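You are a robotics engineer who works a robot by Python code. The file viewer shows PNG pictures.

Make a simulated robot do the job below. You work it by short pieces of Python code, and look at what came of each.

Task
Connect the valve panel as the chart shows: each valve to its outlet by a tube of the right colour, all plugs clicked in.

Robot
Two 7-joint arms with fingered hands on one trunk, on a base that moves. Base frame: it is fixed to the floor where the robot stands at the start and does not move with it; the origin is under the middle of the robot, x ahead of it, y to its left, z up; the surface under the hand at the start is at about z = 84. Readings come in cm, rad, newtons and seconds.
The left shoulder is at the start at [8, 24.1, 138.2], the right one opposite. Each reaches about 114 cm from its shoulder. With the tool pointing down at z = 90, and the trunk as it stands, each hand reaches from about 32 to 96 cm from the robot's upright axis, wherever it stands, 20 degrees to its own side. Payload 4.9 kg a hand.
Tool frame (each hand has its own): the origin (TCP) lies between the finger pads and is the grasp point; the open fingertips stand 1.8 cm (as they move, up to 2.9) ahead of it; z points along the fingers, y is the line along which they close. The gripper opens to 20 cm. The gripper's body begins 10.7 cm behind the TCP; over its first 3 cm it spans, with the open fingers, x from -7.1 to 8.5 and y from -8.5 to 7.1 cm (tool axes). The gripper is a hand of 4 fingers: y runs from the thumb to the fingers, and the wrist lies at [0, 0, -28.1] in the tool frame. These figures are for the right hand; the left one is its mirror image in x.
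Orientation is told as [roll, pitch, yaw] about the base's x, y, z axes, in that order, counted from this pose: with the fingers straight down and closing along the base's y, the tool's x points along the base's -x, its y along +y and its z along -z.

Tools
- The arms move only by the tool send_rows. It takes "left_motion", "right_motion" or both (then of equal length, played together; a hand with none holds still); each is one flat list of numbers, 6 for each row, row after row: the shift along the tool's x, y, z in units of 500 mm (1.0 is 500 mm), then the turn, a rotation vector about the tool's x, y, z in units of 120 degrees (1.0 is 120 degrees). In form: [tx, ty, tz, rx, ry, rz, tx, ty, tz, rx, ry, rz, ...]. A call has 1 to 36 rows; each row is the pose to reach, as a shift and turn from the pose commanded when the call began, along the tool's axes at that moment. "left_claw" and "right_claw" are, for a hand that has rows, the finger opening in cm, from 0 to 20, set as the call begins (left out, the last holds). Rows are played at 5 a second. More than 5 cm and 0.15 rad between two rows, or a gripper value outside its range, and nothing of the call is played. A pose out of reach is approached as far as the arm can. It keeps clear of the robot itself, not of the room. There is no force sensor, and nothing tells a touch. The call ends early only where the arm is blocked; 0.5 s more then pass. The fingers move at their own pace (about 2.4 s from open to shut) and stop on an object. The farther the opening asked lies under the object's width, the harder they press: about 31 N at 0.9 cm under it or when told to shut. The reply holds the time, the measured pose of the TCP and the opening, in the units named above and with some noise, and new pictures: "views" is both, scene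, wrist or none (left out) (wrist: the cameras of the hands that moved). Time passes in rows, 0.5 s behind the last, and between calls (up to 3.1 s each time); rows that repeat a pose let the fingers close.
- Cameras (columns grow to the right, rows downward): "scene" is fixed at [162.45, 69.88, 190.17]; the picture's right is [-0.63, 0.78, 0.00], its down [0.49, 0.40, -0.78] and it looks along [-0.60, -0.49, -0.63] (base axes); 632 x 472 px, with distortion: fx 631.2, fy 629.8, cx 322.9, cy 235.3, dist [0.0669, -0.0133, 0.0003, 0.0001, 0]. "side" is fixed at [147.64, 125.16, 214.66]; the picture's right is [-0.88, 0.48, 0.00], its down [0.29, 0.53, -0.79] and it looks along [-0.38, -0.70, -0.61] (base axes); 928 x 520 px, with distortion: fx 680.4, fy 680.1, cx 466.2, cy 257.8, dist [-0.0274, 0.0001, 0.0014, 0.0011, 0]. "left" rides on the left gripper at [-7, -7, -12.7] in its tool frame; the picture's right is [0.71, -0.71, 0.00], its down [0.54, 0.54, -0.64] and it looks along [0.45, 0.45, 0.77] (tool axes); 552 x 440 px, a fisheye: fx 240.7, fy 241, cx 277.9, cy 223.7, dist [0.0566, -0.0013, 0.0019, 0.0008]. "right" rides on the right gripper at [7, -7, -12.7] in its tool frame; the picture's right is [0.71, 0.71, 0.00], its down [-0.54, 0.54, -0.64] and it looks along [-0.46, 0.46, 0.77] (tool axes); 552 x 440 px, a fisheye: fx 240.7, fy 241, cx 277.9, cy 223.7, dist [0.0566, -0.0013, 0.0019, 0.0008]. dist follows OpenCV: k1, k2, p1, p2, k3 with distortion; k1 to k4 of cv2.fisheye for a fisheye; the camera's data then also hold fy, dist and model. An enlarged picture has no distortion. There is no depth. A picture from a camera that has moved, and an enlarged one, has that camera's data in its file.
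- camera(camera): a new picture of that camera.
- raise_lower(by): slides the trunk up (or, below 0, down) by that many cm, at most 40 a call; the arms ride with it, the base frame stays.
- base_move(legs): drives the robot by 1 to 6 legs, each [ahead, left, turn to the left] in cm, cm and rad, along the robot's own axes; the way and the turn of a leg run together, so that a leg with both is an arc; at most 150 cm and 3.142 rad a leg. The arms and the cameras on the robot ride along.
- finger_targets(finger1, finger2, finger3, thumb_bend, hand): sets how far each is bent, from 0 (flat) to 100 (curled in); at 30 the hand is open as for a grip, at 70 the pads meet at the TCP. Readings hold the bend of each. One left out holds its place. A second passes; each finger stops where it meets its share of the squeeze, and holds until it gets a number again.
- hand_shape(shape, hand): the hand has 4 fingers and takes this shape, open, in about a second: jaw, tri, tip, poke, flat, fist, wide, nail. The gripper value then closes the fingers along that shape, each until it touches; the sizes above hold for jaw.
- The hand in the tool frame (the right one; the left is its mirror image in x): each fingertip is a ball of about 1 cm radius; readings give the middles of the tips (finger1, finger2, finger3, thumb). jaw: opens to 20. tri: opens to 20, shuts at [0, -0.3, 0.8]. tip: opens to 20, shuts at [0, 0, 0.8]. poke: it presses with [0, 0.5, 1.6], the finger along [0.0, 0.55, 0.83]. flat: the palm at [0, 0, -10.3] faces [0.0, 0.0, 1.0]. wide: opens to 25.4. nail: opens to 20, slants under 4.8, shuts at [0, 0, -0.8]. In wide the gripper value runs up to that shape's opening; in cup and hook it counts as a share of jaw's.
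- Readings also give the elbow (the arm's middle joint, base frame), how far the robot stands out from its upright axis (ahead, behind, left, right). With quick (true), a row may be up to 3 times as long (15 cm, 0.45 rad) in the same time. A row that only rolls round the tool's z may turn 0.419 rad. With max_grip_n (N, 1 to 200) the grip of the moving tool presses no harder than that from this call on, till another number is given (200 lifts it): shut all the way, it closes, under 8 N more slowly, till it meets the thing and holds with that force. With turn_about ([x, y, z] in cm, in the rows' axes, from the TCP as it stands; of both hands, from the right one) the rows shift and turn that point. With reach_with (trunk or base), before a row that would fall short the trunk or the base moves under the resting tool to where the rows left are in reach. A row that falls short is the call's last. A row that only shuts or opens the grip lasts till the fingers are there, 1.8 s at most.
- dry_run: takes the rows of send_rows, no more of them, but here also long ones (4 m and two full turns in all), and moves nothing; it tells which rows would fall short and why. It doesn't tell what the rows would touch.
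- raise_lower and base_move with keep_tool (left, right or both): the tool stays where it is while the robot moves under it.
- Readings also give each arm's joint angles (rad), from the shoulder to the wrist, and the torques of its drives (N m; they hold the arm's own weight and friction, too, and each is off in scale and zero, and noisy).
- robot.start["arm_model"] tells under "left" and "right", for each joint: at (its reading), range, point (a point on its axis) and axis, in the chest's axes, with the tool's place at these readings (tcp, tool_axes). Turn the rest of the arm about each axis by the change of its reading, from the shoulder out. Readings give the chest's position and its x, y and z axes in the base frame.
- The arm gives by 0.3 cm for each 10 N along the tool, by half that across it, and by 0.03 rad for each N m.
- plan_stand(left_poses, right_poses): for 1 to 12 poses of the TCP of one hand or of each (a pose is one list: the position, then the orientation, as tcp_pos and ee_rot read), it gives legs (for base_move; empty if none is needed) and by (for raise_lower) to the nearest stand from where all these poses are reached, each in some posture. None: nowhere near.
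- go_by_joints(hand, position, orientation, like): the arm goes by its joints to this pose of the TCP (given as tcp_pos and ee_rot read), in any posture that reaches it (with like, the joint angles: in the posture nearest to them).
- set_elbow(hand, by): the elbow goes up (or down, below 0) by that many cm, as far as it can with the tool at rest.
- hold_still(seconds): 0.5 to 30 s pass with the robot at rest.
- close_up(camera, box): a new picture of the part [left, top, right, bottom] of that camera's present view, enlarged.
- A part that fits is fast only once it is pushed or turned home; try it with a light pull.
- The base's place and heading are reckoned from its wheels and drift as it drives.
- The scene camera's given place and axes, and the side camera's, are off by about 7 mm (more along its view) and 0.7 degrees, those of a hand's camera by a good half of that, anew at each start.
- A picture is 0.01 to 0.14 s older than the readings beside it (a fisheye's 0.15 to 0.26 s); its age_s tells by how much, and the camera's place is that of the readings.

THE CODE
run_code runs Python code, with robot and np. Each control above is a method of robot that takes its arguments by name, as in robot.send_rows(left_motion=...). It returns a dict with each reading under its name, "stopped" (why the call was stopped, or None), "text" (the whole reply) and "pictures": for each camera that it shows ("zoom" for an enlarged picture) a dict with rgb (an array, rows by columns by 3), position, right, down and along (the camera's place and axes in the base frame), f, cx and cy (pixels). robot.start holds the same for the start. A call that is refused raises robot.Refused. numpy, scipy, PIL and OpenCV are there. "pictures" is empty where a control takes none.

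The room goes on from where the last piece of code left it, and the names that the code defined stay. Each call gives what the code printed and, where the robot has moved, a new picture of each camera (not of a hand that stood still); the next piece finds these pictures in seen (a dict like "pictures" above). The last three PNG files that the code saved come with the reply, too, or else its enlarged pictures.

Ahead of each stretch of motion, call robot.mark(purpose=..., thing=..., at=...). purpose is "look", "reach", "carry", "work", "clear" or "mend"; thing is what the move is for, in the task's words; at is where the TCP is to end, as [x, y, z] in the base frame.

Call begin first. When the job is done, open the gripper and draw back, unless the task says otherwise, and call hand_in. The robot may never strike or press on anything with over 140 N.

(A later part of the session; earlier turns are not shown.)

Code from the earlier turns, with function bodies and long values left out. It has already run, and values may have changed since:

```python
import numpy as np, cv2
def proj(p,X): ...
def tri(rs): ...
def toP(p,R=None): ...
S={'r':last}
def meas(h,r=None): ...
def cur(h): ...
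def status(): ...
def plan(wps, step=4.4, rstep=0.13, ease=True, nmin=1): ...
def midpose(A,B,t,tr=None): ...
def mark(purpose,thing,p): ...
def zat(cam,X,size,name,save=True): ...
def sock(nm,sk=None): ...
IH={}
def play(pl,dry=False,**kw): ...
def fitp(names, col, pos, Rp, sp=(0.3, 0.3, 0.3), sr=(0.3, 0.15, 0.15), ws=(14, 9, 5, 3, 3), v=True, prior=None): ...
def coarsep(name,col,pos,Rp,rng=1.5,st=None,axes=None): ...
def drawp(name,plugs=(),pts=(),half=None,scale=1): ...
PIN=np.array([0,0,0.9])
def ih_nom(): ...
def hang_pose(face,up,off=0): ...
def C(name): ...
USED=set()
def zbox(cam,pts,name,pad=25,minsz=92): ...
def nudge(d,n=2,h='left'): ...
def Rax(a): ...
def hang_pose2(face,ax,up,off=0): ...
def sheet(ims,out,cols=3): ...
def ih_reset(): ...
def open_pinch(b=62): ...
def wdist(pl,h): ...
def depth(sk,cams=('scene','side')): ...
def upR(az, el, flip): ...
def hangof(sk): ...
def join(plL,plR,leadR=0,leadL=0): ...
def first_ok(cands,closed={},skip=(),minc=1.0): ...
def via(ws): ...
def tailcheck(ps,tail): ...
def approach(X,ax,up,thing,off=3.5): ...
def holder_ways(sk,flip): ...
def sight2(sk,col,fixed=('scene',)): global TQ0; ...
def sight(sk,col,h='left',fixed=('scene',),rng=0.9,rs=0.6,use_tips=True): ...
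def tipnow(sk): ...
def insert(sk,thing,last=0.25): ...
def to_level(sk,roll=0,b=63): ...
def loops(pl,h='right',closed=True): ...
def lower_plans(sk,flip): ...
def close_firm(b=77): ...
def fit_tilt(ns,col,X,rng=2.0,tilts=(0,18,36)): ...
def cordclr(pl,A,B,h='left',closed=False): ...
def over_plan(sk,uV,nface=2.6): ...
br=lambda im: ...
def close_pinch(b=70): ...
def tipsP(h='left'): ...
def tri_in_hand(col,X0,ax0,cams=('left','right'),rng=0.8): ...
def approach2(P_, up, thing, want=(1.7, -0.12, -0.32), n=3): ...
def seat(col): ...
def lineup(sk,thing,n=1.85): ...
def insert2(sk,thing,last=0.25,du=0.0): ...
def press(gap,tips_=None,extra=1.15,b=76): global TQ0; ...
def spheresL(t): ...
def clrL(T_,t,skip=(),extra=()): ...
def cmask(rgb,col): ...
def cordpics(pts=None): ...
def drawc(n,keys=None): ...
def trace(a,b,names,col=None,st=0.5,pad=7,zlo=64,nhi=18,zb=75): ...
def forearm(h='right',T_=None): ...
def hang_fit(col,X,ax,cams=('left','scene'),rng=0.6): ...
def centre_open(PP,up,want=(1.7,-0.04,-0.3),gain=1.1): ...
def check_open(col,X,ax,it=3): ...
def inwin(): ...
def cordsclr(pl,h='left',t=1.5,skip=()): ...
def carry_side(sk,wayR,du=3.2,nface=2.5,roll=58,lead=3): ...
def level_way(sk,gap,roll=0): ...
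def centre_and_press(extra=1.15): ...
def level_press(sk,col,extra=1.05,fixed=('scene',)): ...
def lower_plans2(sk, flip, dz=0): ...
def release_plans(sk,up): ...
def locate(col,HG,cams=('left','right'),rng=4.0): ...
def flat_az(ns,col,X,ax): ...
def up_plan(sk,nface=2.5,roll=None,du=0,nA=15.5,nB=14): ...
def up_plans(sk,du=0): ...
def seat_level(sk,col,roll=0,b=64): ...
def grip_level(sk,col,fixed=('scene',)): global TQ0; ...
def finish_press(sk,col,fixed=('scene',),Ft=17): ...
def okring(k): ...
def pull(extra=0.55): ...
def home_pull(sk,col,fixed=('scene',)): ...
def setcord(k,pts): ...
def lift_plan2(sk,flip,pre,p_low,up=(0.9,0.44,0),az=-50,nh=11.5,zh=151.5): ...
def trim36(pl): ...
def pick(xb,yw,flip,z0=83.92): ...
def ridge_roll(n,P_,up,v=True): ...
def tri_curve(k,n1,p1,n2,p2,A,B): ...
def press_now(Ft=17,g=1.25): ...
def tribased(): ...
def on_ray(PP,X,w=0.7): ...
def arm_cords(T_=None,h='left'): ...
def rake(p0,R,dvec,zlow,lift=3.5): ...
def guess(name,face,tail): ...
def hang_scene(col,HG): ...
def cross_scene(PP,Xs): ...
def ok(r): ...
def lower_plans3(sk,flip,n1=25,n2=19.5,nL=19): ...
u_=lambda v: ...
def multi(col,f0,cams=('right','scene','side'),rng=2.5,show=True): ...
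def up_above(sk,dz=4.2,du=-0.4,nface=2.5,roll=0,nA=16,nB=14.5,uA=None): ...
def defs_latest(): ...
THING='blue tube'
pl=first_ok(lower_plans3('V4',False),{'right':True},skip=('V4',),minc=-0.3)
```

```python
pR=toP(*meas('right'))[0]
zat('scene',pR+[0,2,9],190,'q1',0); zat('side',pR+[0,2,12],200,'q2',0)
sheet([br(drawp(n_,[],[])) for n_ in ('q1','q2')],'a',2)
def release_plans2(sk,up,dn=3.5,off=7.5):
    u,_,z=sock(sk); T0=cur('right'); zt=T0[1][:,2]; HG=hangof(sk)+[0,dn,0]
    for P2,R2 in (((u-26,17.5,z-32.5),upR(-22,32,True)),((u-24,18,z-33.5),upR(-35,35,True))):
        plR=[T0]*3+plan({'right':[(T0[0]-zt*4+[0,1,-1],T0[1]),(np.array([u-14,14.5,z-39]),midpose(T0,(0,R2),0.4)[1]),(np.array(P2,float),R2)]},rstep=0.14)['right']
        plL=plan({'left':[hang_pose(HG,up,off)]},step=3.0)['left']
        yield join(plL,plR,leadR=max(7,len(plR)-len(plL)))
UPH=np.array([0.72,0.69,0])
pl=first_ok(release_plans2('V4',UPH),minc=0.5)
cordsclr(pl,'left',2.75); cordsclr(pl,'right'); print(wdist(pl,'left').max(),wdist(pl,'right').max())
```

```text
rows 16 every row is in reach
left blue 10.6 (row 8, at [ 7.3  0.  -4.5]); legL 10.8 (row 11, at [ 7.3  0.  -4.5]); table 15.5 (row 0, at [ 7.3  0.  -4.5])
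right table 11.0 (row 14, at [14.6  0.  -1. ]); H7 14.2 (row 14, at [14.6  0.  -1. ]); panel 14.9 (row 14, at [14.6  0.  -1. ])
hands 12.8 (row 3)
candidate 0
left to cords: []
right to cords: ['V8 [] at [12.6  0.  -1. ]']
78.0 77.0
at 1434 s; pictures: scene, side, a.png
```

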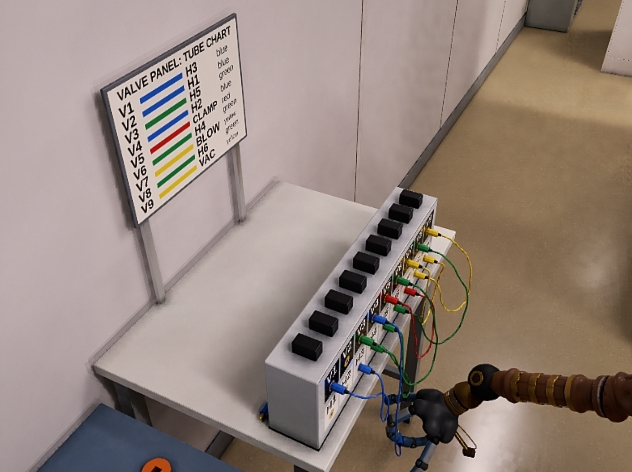

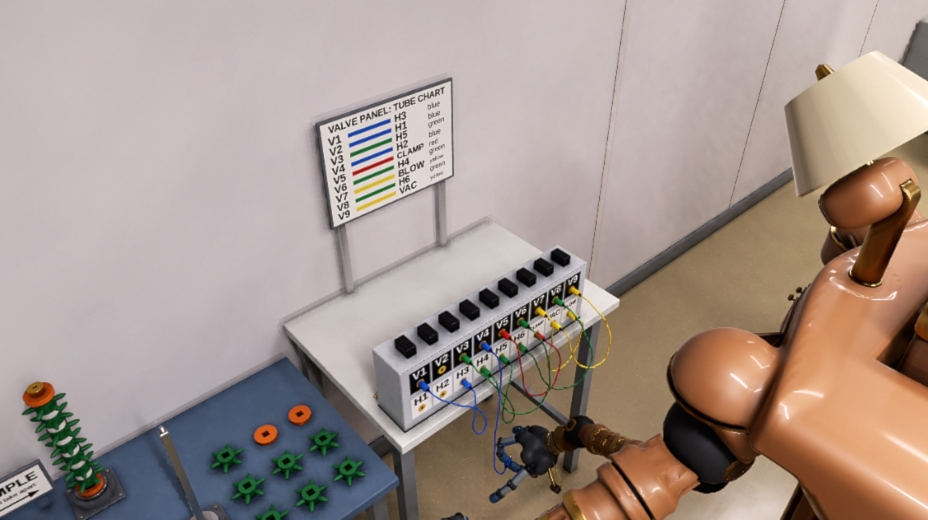

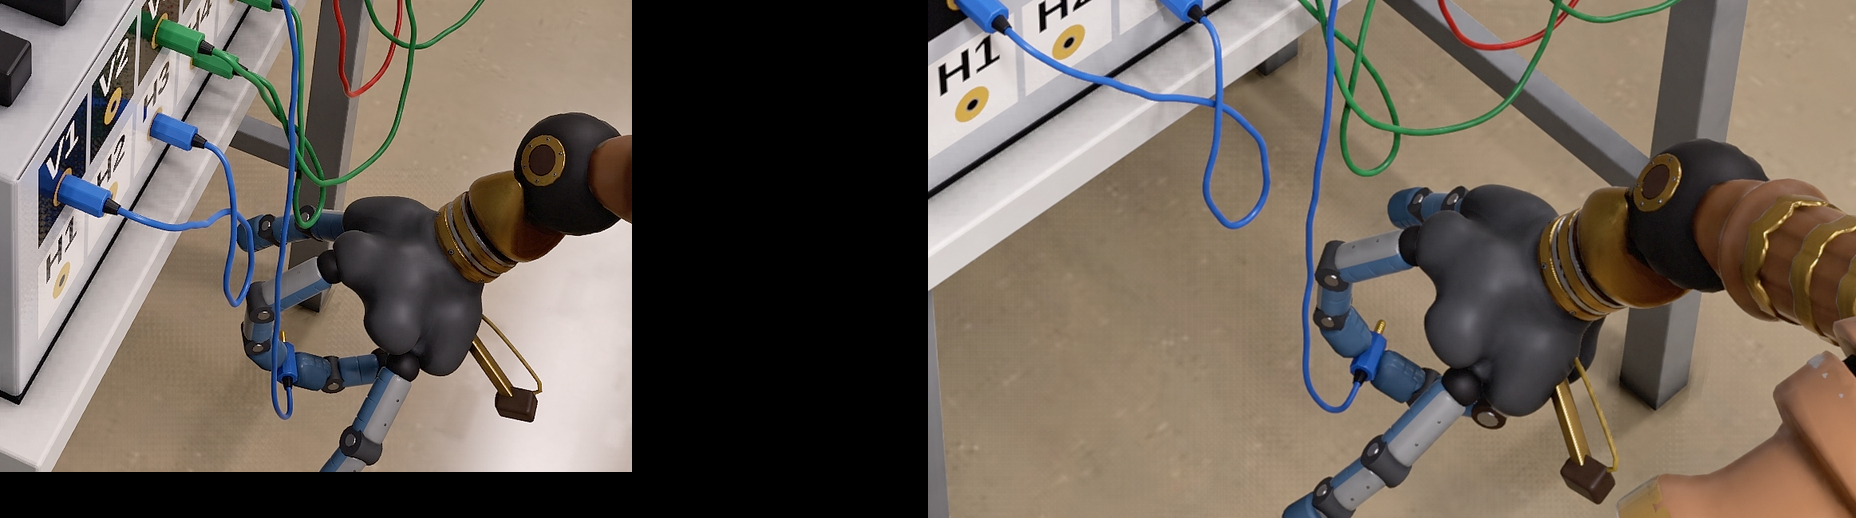

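```python
mark('reach',THING,pl['left'][-1][0]); play(pl,right_claw=4.0); status()
```

```text
t 1438.8 base [-0.61 72.75] -90.3 chest z 137.64
left tcp [12.49 13.48 51.03] err [ 0.17  0.1  -0.13] [ 0.12 -0.13 -0.14] elbow [ 43.94  50.69 100.21] q [ 1.11  0.65 -2.27  1.1   0.15  0.12  0.5 ] bend [63.0, 100.0, 63.0, 92.0]
right tcp [-19.52  17.52  64.99] err [ 0.09  0.02 -0.06] [ 0.03  0.   -0.07] elbow [-22.93  61.01  93.19] q [ 1.52 -0.09 -1.    1.41  0.92 -1.55 -0.25] bend [0.0, 68.0, 0.0, 57.0]
at 1439 s; pictures: scene, right, left, side
```

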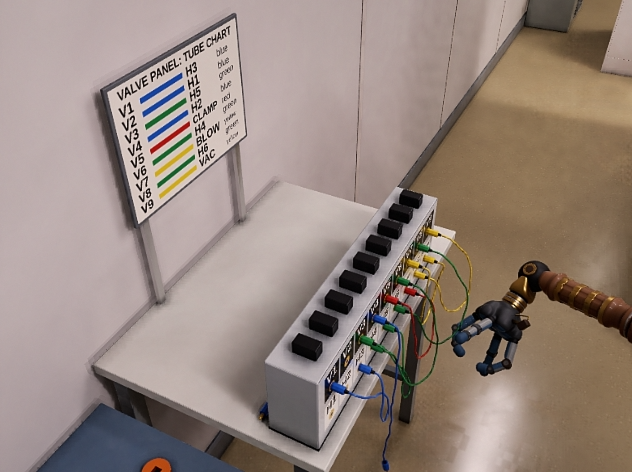

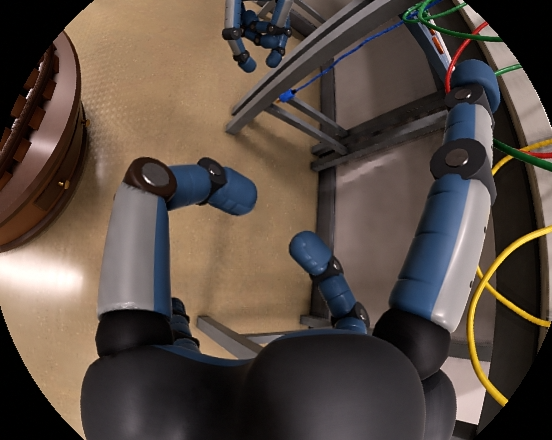

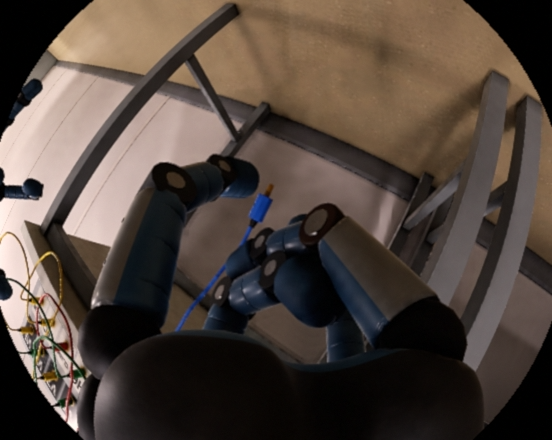

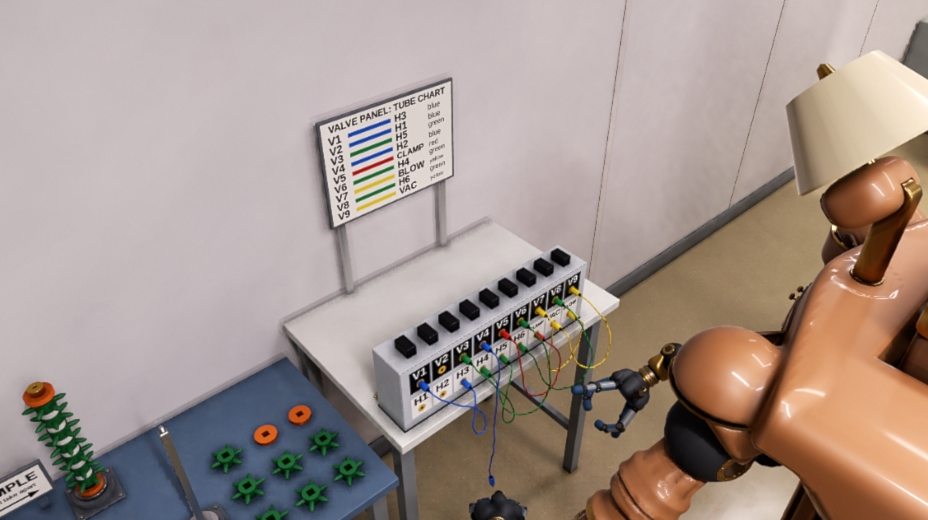

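```python
HG=hangof('V4')+[0,3.5,0]
zat('right',HG,92,'wright',0); fr=fit_tilt(['wright'],'b',HG,rng=4.0,tilts=(0,15,30))
X,fs=multi('b',fr,cams=('right','side','scene'))
ax=u_(sum(v[1][:,0] for v in fs.values())); print(ax)
zat('left',X,120,'wleft',0); sheet([br(drawp('wleft',[(X,Rax(ax))],half=236))],'b',1)
print(ridge_roll('wside',fs['side'],UPH)); print(ridge_roll('wscene',fs['scene'],UPH))
```

```text
64 [ 6.77  7.32 49.46] [-0.37  0.38 -0.85]
63 [ 6.88  7.24 49.62] [ 0.01  0.11 -0.99]
63 [ 6.9   7.23 49.6 ] [-0.    0.12 -0.99]
54 [ 6.93  7.21 49.58] [-0.    0.11 -0.99]
right 63 [ 6.77  7.32 49.47] [-0.37  0.37 -0.85] az 14
side 19 [ 7.11  6.99 49.45] [-0.38  0.36 -0.85] az 3
scene 22 [ 7.23  6.9  49.26] [-0.34  0.36 -0.87] az 12
tri [ 7.11  6.95 49.18] [0.15 0.14 0.09]
[-0.36  0.36 -0.86]
ridges [-0.46, 0.03, 0.67, 0.77] sides [-0.81  0.67]
flats off by [(2, np.float64(0.155)), (1, np.float64(0.152)), (-8, np.float64(0.151)), (-7, np.float64(0.15))] flat az 43
(np.float64(2.0), array([ 0.73,  0.68, -0.04]))
ridges [-0.61, -0.28, 0.05, 0.4, 1.01] sides [-0.67  0.82]
flats off by [(18, np.float64(0.202)), (19, np.float64(0.2)), (17, np.float64(0.197)), (20, np.float64(0.192))] flat az 28
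(np.float64(18.0), array([ 0.88,  0.46, -0.15]))
at 1439 s; pictures: a.png, b.png
```

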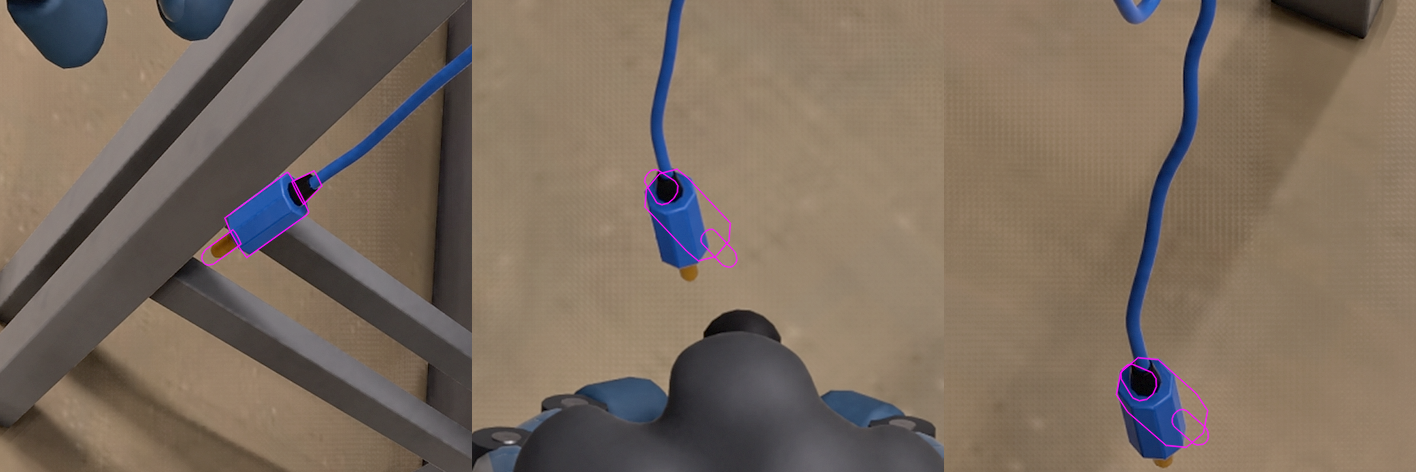

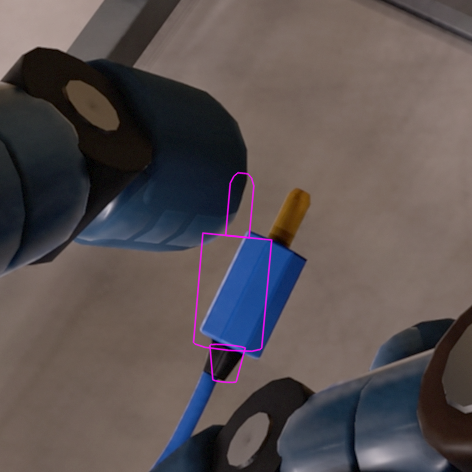

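```python
fr=(np.array([7.6,6.7,49.0]),Rax(u_(np.array([-0.05,0.13,-0.99]))))
X,fs=multi('b',fr,cams=('left','right','side','scene'),rng=1.5)
ax=u_(sum(v[1][:,0] for v in fs.values())); print(ax)
for c_ in ('left','side','scene'): print(ridge_roll('w'+c_,fs[c_],UPH))
```

```text
left 106 [ 7.86  6.51 48.84] [-0.09  0.16 -0.98] az 18
right 69 [ 7.61  6.75 48.93] [-0.04  0.15 -0.99] az 11
side 64 [ 7.71  6.52 49.02] [-0.09  0.16 -0.98] az 15
scene 65 [ 7.74  6.44 48.95] [-0.09  0.16 -0.98] az 19
tri [ 7.74  6.5  48.85] [0.11 0.16 0.11 0.09]
[-0.08  0.16 -0.98]
ridges [-0.79, -0.72, -0.27, -0.16, 0.35, 0.44, 0.77] sides [-0.72  0.77]
flats off by [(-22, np.float64(0.22)), (22, np.float64(0.216)), (-21, np.float64(0.215)), (21, np.float64(0.195))] flat az 65
(np.float64(-22.0), array([0.42, 0.9 , 0.11]))
ridges [-0.73, -0.37, 0.24, 0.74] sides [-0.73  0.74]
flats off by [(-20, np.float64(0.224)), (-21, np.float64(0.222)), (-19, np.float64(0.216)), (-22, np.float64(0.212))] flat az 63
(np.float64(-20.0), array([0.45, 0.89, 0.1 ]))
ridges [-0.78, -0.61, -0.09, 0.01, 0.57, 0.8] sides [-0.78  0.8 ]
flats off by [(-20, np.float64(0.224)), (-21, np.float64(0.224)), (-22, np.float64(0.224)), (-19, np.float64(0.222))] flat az 63
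(np.float64(-20.0), array([0.45, 0.89, 0.11]))
at 1439 s; pictures: a.png
```

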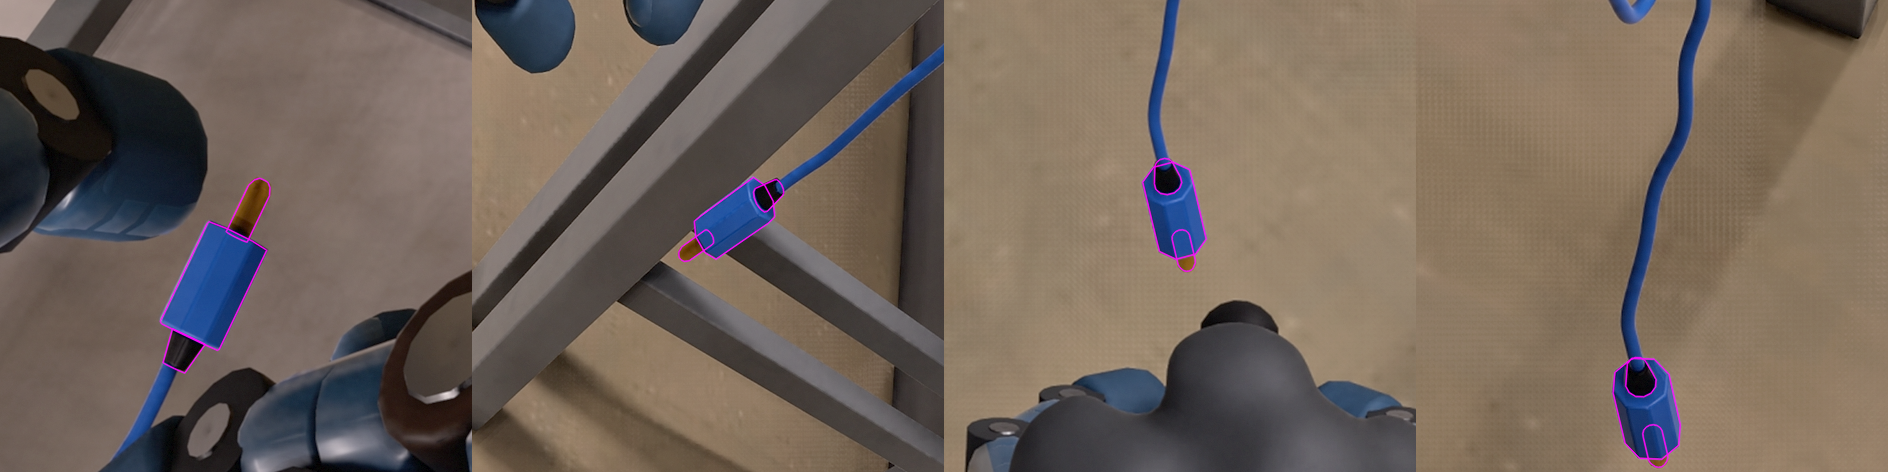

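```python
X=np.array([7.78,6.5,48.85]); ax=u_(np.array([-0.09,0.16,-0.98])); UPH=u_(np.array([0.46,0.885,0.1]))
Th=hang_pose2(X,ax,UPH,2.6); arm_cords(Th); arm_cords(hang_pose2(X,ax,UPH,0))
pl=first_ok([plan({'left':[Th]},step=2.5,rstep=0.12)],minc=0.5); print(wdist(pl,'left').max()); cordsclr(pl,'left',2.75)
if pl and wdist(pl,'left').max()<86: mark('reach',THING,Th[0]); play(pl); status()
```

```text
wrist [21.13 25.47 71.07] axis to cords {'V7': 36.8, 'V3': 20.0, 'V1': 17.7, 'V5': 27.9, 'V9': 42.4, 'V8': 32.1, 'V6': 22.2}
wrist [19.93 23.18 70.81] axis to cords {'V7': 35.1, 'V3': 18.3, 'V1': 15.7, 'V5': 26.3, 'V9': 40.9, 'V8': 30.6, 'V6': 20.6}
rows 5 every row is in reach
left legL 12.1 (row 1, at [ 7.3  0.  -4.5]); table 16.6 (row 4, at [  0.   4. -13.]); blue 18.2 (row 0, at [  4.   0. -13.])
candidate 0
78.0
left to cords: []
t 1440.5 base [-0.61 72.75] -90.3 chest z 137.64
left tcp [ 9.56  9.05 51.5 ] err [0.06 0.01 0.04] [ 0.12  0.01 -0.03] elbow [39.55 51.68 97.76] q [ 1.07  0.52 -2.05  1.13  0.24 -0.16  0.6 ] bend [63.0, 100.0, 63.0, 93.0]
right tcp [-19.53  17.51  64.97] err [ 0.08  0.01 -0.08] [ 0.01  0.02 -0.01] elbow [-22.93  61.01  93.19] q [ 1.52 -0.09 -1.    1.41  0.92 -1.55 -0.25] bend [0.0, 68.0, 0.0, 57.0]
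at 1440 s; pictures: scene, left, side
```

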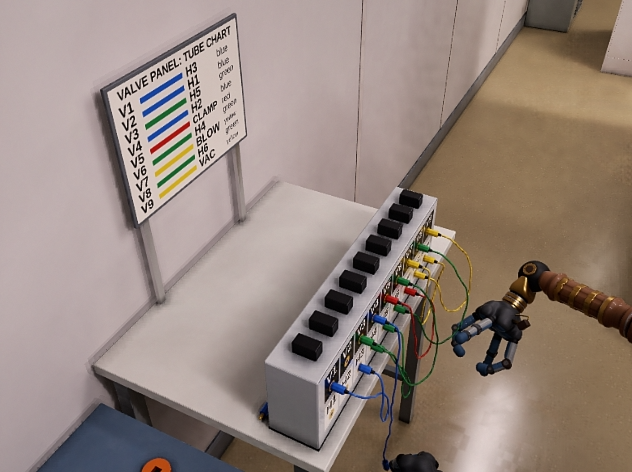

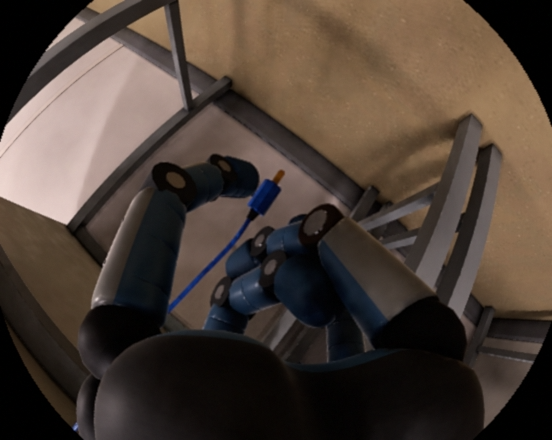

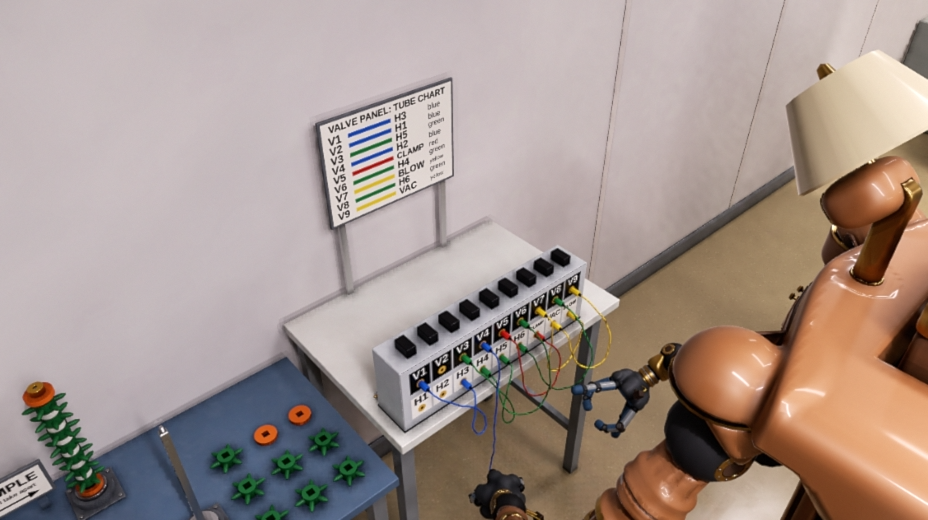

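```python
PP=check_open('b',X,ax); tribased(); ro,fl=ridge_roll('wleft',PP,UPH)
zat('right',X,92,'wright',0); p_,_=coarsep('wright','b',X,PP[1],rng=1.0); fr=fitp(['wright'],'b',p_,PP[1],sp=(.3,.3,.3),sr=(.3,.1,.1),ws=(7,4,3,3),v=False)
X2,e=tri([(C('wleft')['position'],u_(PP[0]-C('wleft')['position'])),(C('wright')['position'],u_(fr[0]-C('wright')['position']))]); print('L/R tri',X2,e,'left only',PP[0],PP[1][:,0],fl)
```

```text
left face from pinch (ax,left,up) [ 1.85 -0.02 -2.85] axis left/up deg [-0.   0.3]
[ 7.73  6.3  48.75] flats off by 7 [(168, 0.0), (165, 0.01), (167, 0.01)]
tri-based [ 1.78  0.04 -2.65]
ridges [-0.99, -0.9, -0.79, -0.58, 0.03, 0.63, 0.79] sides [-0.9   0.79]
flats off by [(9, np.float64(0.224)), (8, np.float64(0.224)), (7, np.float64(0.223)), (6, np.float64(0.22))] flat az 54
L/R tri [ 7.72  6.59 48.79] [0.09125958956120436, 0.09125958956119568] left only [ 7.73  6.3  48.75] [-0.09  0.17 -0.98] [0.59 0.8  0.08]
at 1440 s; pictures: a.png
```

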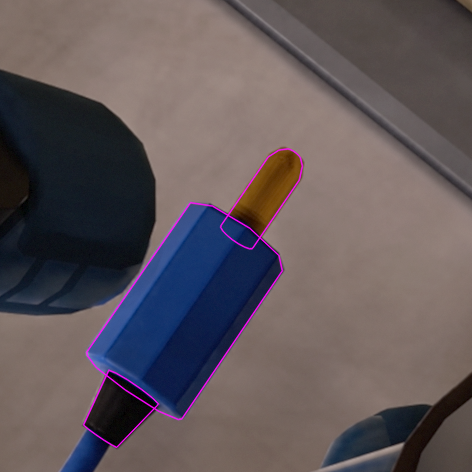

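```python
UPH=u_(np.array([0.51,0.855,0.095])); approach2(PP,UPH,THING,want=(1.68,-0.04,-0.3))
```

```text
rows 3 every row is in reach
left legL 11.9 (row 1, at [ 7.3  0.  -4.5]); table 15.8 (row 2, at [  0.   4. -13.]); blue 18.3 (row 1, at [  4.   0. -13.])
candidate 0
t 1442.2 base [-0.61 72.75] -90.3 chest z 137.64
left tcp [ 8.19  6.83 51.04] err [-0.16  0.04  0.01] [ 0.12 -0.25  0.13] elbow [38.38 47.15 99.34] q [ 0.88  0.58 -2.01  1.03  0.32 -0.1   0.62] bend [63.0, 100.0, 63.0, 93.0]
right tcp [-19.55  17.51  64.97] err [ 0.06  0.01 -0.08] [ 0.01  0.02 -0.01] elbow [-22.93  61.01  93.19] q [ 1.52 -0.09 -1.    1.41  0.92 -1.55 -0.25] bend [0.0, 68.0, 0.0, 57.0]
at 1442 s; pictures: scene, left, side
```

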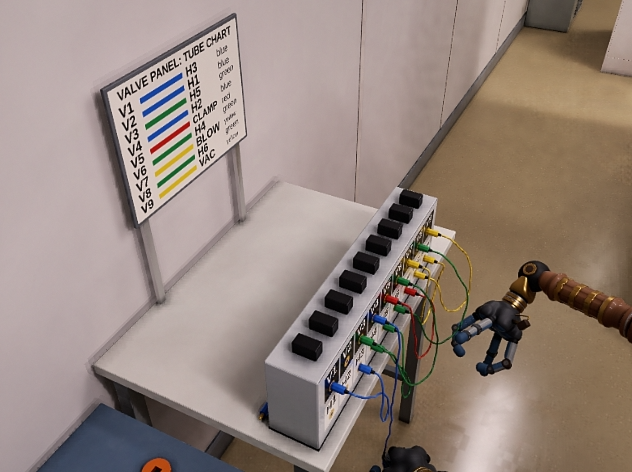

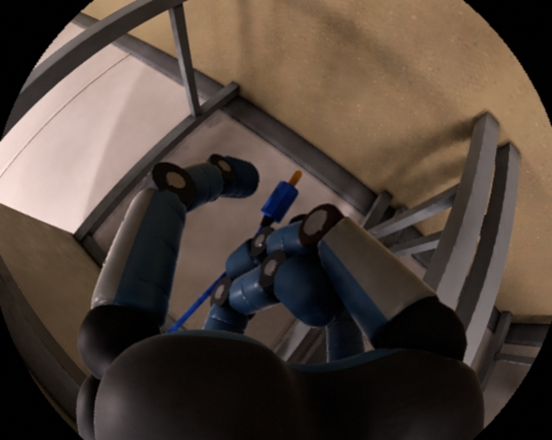

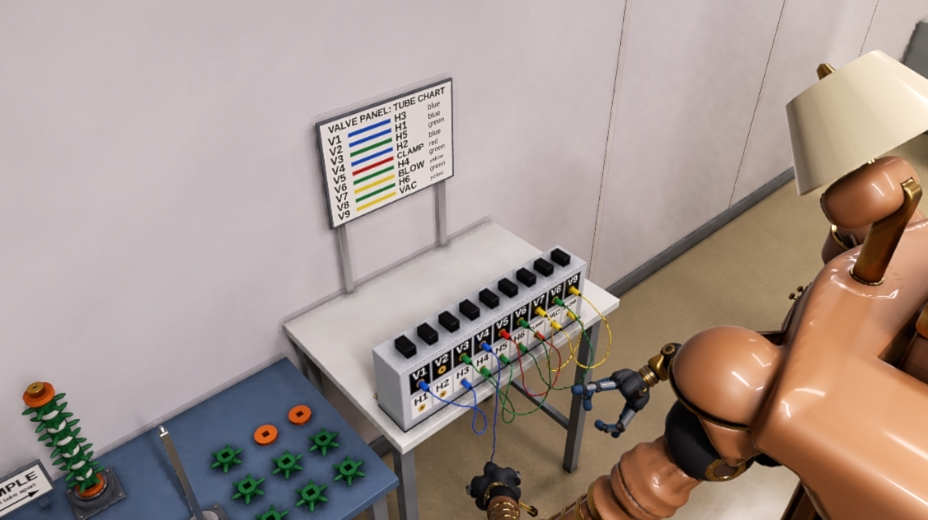

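```python
PP=check_open('b',PP[0],PP[1][:,0]); rl_=ih_nom()['R'].T@(IH['left']['p']-PIN); ridge_roll('wleft',PP,UPH)
if -0.42<rl_[2]<-0.17 and 1.4<rl_[0]<1.85: print(close_pinch(72))
```

```text
left face from pinch (ax,left,up) [ 1.63 -0.16 -0.02] axis left/up deg [ 0.3 -0. ]
[ 7.78  6.5  48.79] flats off by 3 [(188, 0.0), (188, 0.01), (187, 0.0)]
ridges [-0.79, -0.58, 0.03, 0.64, 0.8] sides [-0.79  0.8 ]
flats off by [(1, np.float64(0.224)), (0, np.float64(0.224)), (-1, np.float64(0.224)), (-2, np.float64(0.224))] flat az 58
at 1442 s; pictures: a.png
```

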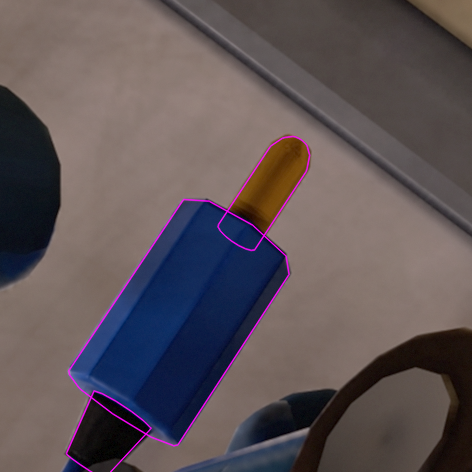

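```python
lf_=np.cross(UPH,PP[1][:,0]); nudge(UPH*0.24-lf_*0.1,1)
```

```text
at 1443 s; pictures: scene, side
```

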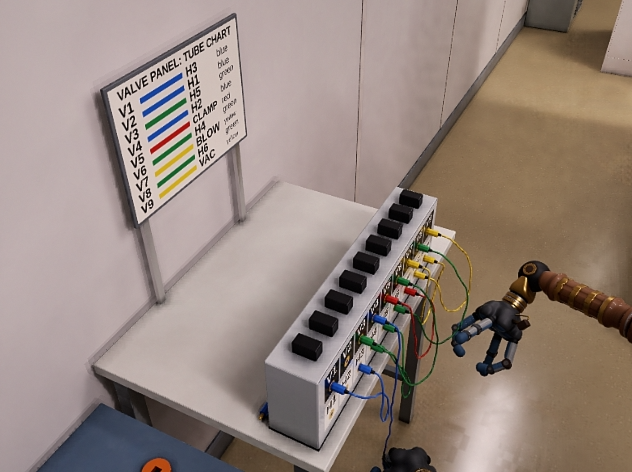

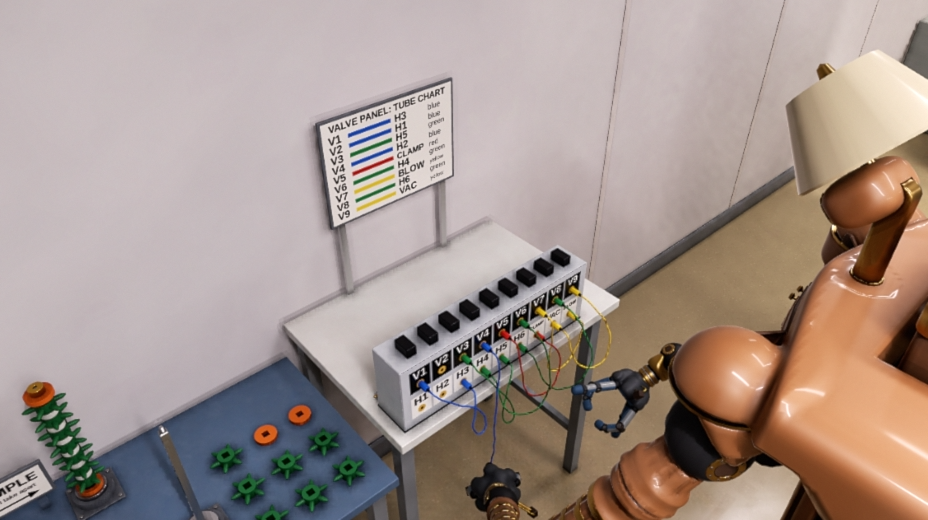

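```python
PP=check_open('b',PP[0],PP[1][:,0]); rl_=ih_nom()['R'].T@(IH['left']['p']-PIN)
if -0.42<rl_[2]<-0.15 and 1.4<rl_[0]<1.85: print(close_pinch(72))
```

```text
left face from pinch (ax,left,up) [ 1.58 -0.02 -0.42] axis left/up deg [ 0.2 -0.1]
[ 7.82  6.41 48.78] flats off by 4 [(192, 0.0), (187, 0.0), (191, 0.0)]
at 1443 s; pictures: a.png
```

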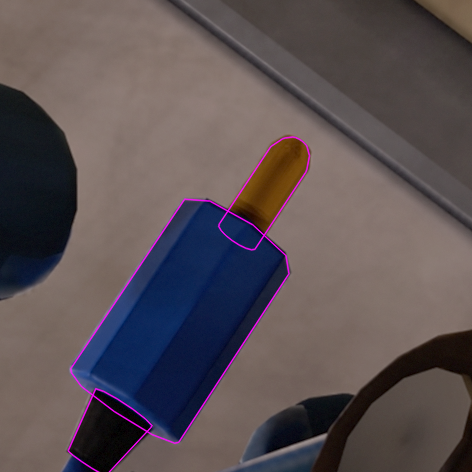

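```python
vals=[]
for i in range(3):
    PP=check_open('b',PP[0],PP[1][:,0]); vals.append(ih_nom()['R'].T@(IH['left']['p']-PIN))
print(np.mean(vals,0)); print(inwin()); print(np.array(S['r']['left_fingertips'])[[0,2]].ravel())
```

```text
left face from pinch (ax,left,up) [ 1.58 -0.02 -0.43] axis left/up deg [ 0.2 -0.1]
[ 7.82  6.4  48.78] flats off by 4 [(191, 0.0), (182, 0.0), (189, 0.0)]
left face from pinch (ax,left,up) [ 1.58 -0.02 -0.42] axis left/up deg [ 0.3 -0.1]
[ 7.82  6.41 48.78] flats off by 4 [(190, 0.0), (190, 0.0), (190, 0.0)]
left face from pinch (ax,left,up) [ 1.58 -0.02 -0.43] axis left/up deg [ 0.3 -0.1]
[ 7.82  6.41 48.78] flats off by 4 [(186, 0.01), (189, 0.01), (190, 0.0)]
[ 1.58 -0.02 -0.43]
True
[-2.75 -0.01  0.95  2.68 -0.04  0.77]
at 1443 s; pictures: a.png
```

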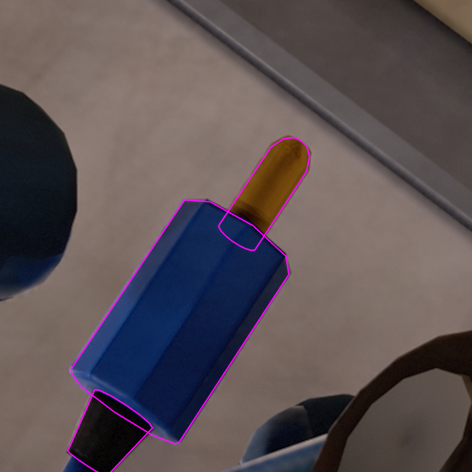

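```python
print(close_pinch(72))
```

```text
first 3.13
bend [68.0, 100.0, 66.0, 92.0] spacing 3.13 [-1.44 -0.02  0.98  1.69 -0.04  1.11]
True
at 1445 s; pictures: scene, left, side
```

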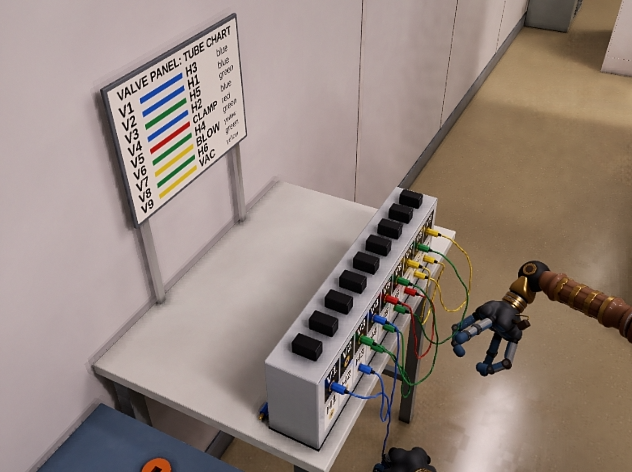

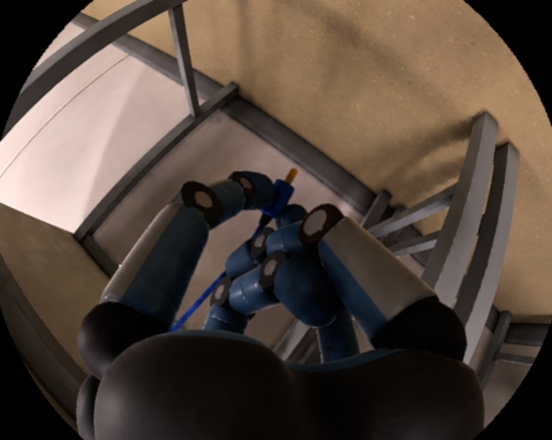

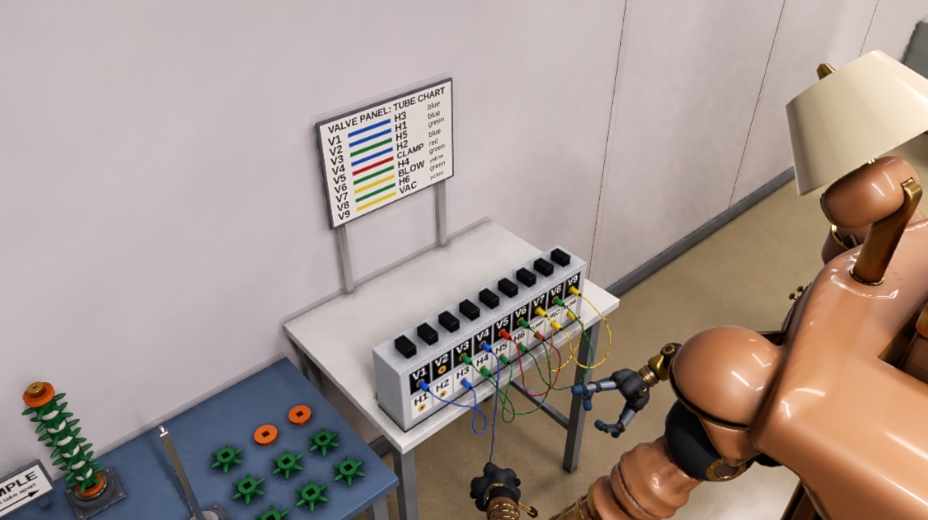

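```python
seat('b'); ih_reset(); ROLL=0; AXS=np.array([0,-1.,0])
zbox('scene',[np.array(p,float) for p in [[4,2,100],[29,2,100],[4,12,70],[29,12,70]]],'cscene',pad=6); zbox('side',[np.array(p,float) for p in [[4,2,100],[29,2,100],[4,12,70],[29,12,70]]],'cside',pad=6)
sheet([drawc('cscene'),drawc('cside')],'b',2)
plL=up_above('H2'); P2_,R2_=np.array((-17.5,19,100.)),upR(-22,28,True)
plR=plan({'right':[(np.array([-19.5,22.5,80.]),midpose(cur('right'),(0,R2_),0.4)[1]),(P2_,R2_)]},step=3.5)['right']
pl=first_ok([join(plL,plR,leadR=2)],{'left':True},minc=0.0); cordsclr(pl,'left',1.5); cordsclr(pl,'right'); print(wdist(pl,'left').round())
for T_ in pl['left'][-8:]: print(T_[0].round(1),clrL(T_,1.5))
```

```text
left face from pinch (ax,left,up) [ 1.69  0.01 -0.67] axis left/up deg [ 2.8 -0.6]
edges 135
by tips left face from pinch (ax,left,up) [ 1.65  0.07 -0.53] axis left/up deg [ 2.8 -0.6]
rel to tips [ 1.53  0.2  -0.43] roll 10.0 spacing 3.13
rows 31 every row is in reach
left H3 1.9 (row 30, at [ 3.5  0.  -1.2]); V3 2.3 (row 26, at [ 3.5  0.  -1.2]); V1 2.8 (row 26, at [-3.5  0.  -1.2])
right V9 10.4 (row 11, at [ 0.   6.3 -4.6]); V8 10.9 (row 11, at [ 0.   6.3 -4.6]); table 11.7 (row 0, at [14.6  0.  -1. ])
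hands 23.9 (row 25)
candidate 0
left to cords: ['V3 [] at [ 4.2  0.  -2.9]', 'V1 [(26, 0.3), (27, -0.5), (28, -0.1), (29, 0.4)] at [-3.5  0.  -1.2]']
right to cords: ['V8 [] at [12.6  0.  -1. ]']
[79. 79. 78. 76. 75. 73. 71. 70. 68. 66. 65. 63. 61. 59. 57. 55. 53. 51. 50. 48. 46. 44. 43. 42. 43. 46. 47. 48. 49. 49. 49.]
[19.9 13.6 91.5] V1 8.2 [0.0, -4.5, -5.0] | H3 9.2 [1.5, 0.0, 0.9] | V3 9.9 [3.5, 0.0, -1.2]
[19.1 10.9 93.6] V3 6.9 [3.5, 0.0, -1.2] | V1 7.1 [-3.5, 0.0, -1.2] | H3 7.4 [1.5, 0.0, 0.9]
[18.8  6.8 94.3] V3 3.3 [3.5, 0.0, -1.2] | V1 3.8 [-3.5, 0.0, -1.2] | panel 5.1 [0.0, -4.5, -5.0]
[18.8  5.6 94.1] V3 2.4 [4.2, 0.0, -2.9] | V1 2.9 [-4.2, 0.0, -2.9] | panel 3.8 [0.0, -4.5, -5.0]
[18.9  5.2 92.9] V3 2.6 [4.8, 0.0, -4.5] | V1 2.8 [-4.8, 0.0, -4.5] | panel 3.4 [0.0, -4.5, -5.0]
[19.1  5.1 91.4] H3 3.1 [3.5, 0.0, -1.2] | V3 3.2 [4.8, 0.0, -4.5] | V1 3.3 [-4.8, 0.0, -4.5]
[19.2  5.1 90.4] H3 2.5 [3.5, 0.0, -1.2] | panel 3.3 [0.0, -4.5, -5.0] | V1 3.9 [-4.8, 0.0, -4.5]
[19.2  5.1 89.9] H3 2.3 [3.5, 0.0, -1.2] | panel 3.3 [0.0, -4.5, -5.0] | V1 4.2 [-4.8, 0.0, -4.5]
at 1445 s; pictures: scene, side, a.png, b.png
```

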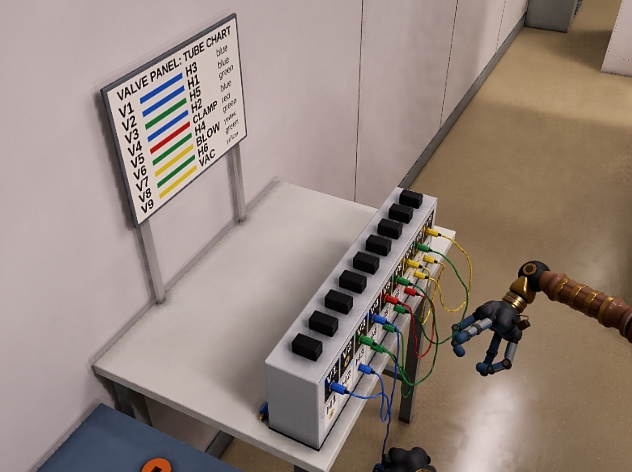

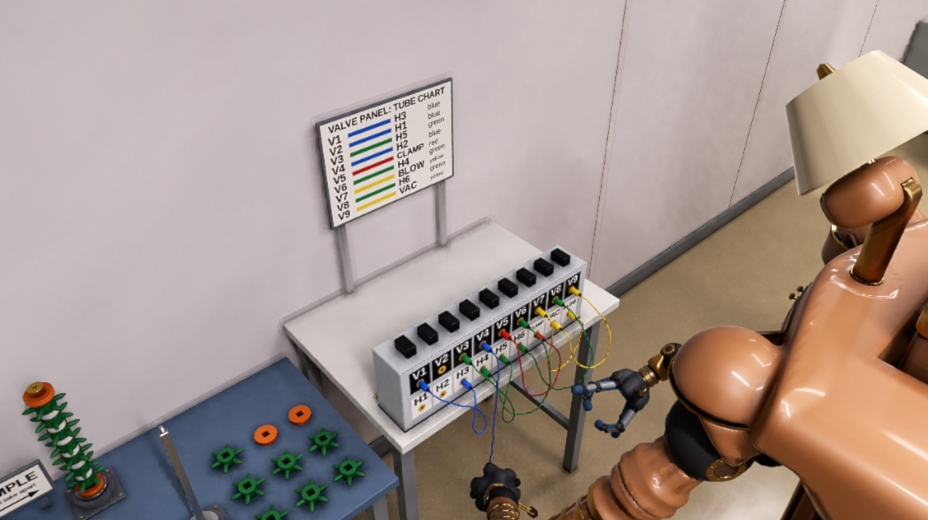

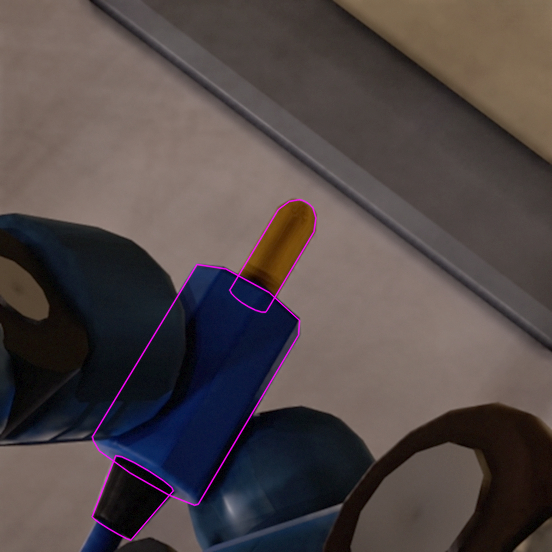

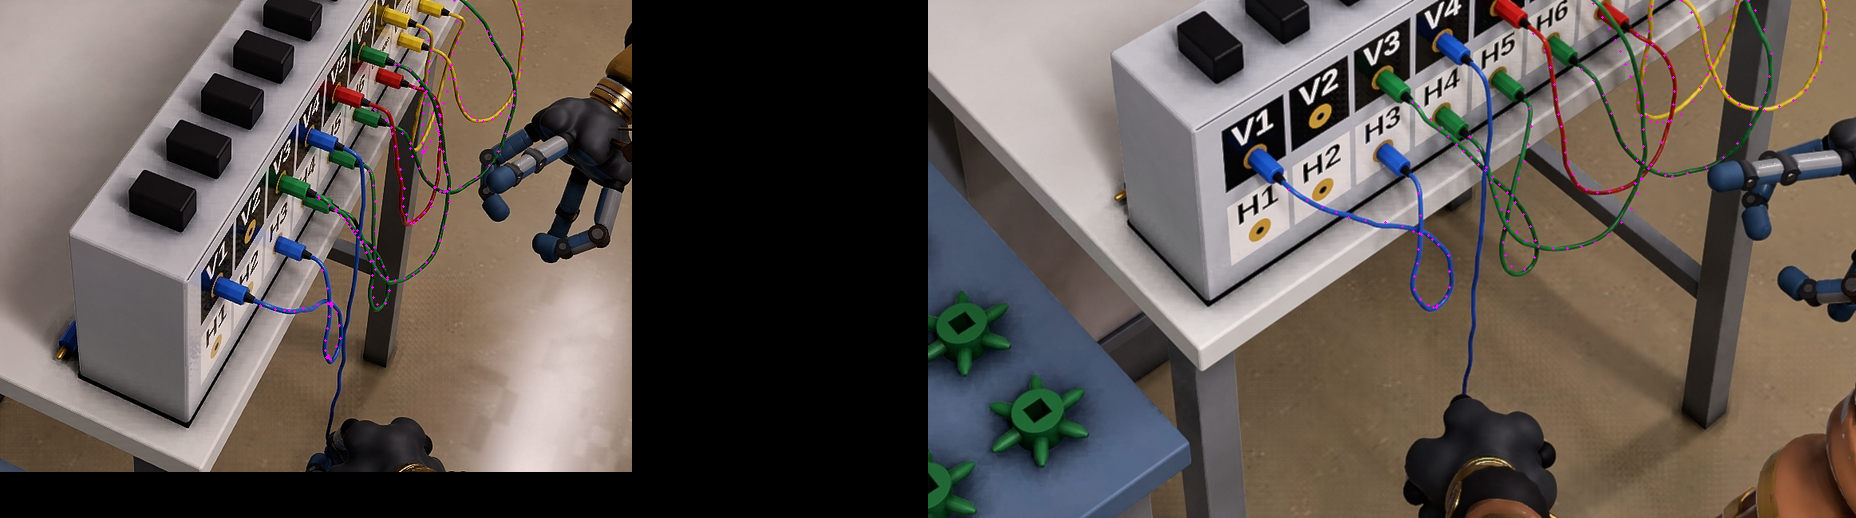

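```python
mark('mend',THING,cur('left')[0]); open_pinch(64); nudge(-UPH*0.26,1)
```

```text
bend [64.0, 100.0, 64.0, 91.0] spacing 4.94
at 1447 s; pictures: scene, left, side
```

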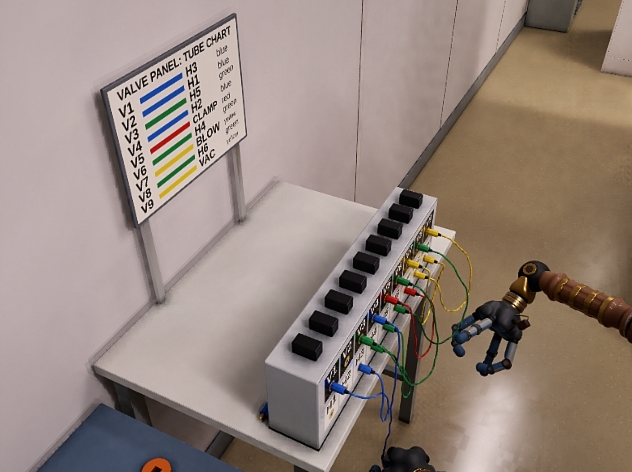

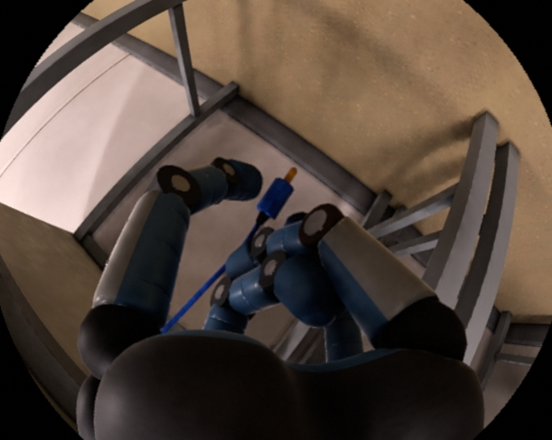

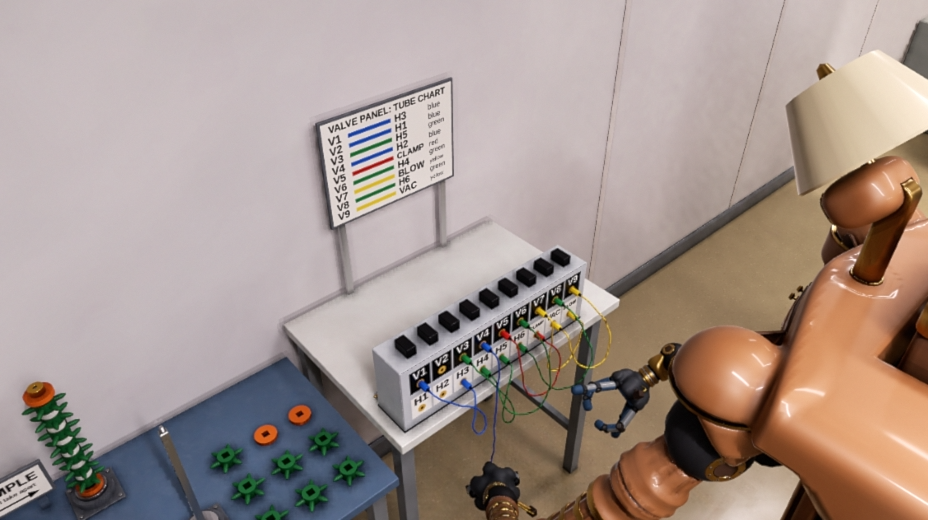

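```python
PP=check_open('b',PP[0],PP[1][:,0]); X=np.array([7.77,6.5,48.8]); tribased(); ridge_roll('wleft',PP,UPH); print(np.array(S['r']['left_fingertips'])[[0,2]].ravel())
```

```text
left face from pinch (ax,left,up) [ 1.64  0.14 -0.45] axis left/up deg [ 0.4 -0.2]
[ 7.54  6.09 48.77] flats off by -7 [(185, 0.01), (189, 0.0), (185, 0.0)]
tri-based [1.66 0.15 0.02]
ridges [-0.79, -0.6, 0.02, 0.64, 0.8] sides [-0.79  0.8 ]
flats off by [(-1, np.float64(0.221)), (0, np.float64(0.22)), (-2, np.float64(0.217)), (1, np.float64(0.215))] flat az 60
[-2.49 -0.03  0.85  2.38 -0.01  0.78]
at 1447 s; pictures: a.png
```

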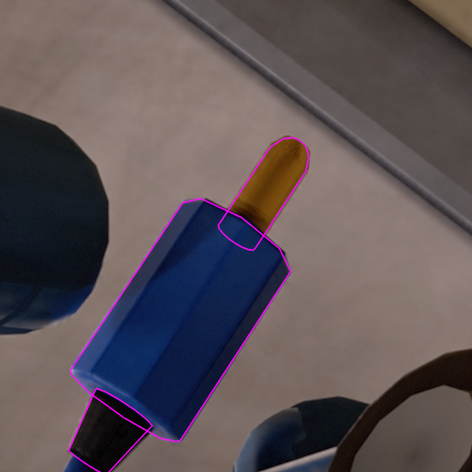

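```python
old=C('wright')['rgb'].copy(); im0=drawp('wright',[fr],half=150); Xo=np.array([7.78,6.5,48.85]); zat('right',Xo,92,'wr2',0)
im1=drawp('wr2',[fr],half=150); sheet([cv2.resize(br(im0),None,fx=2.5,fy=2.5),cv2.resize(br(im1),None,fx=2.5,fy=2.5)],'a',2)
print(proj(C('wr2'),np.array([fr[0]-fr[1][:,0]*3.2,fr[0]-fr[1][:,0]*3.2-UPH*0.4])))
zat('scene',Xo,60,'ws2',0); zat('side',Xo,80,'wd2',0); sheet([br(drawp('ws2',[fs['scene']],half=236)),br(drawp('wd2',[fs['side']],half=236))],'b',2)
```

```text
[[334.46 255.94]
 [340.57 266.53]]
at 1447 s; pictures: a.png, b.png
```

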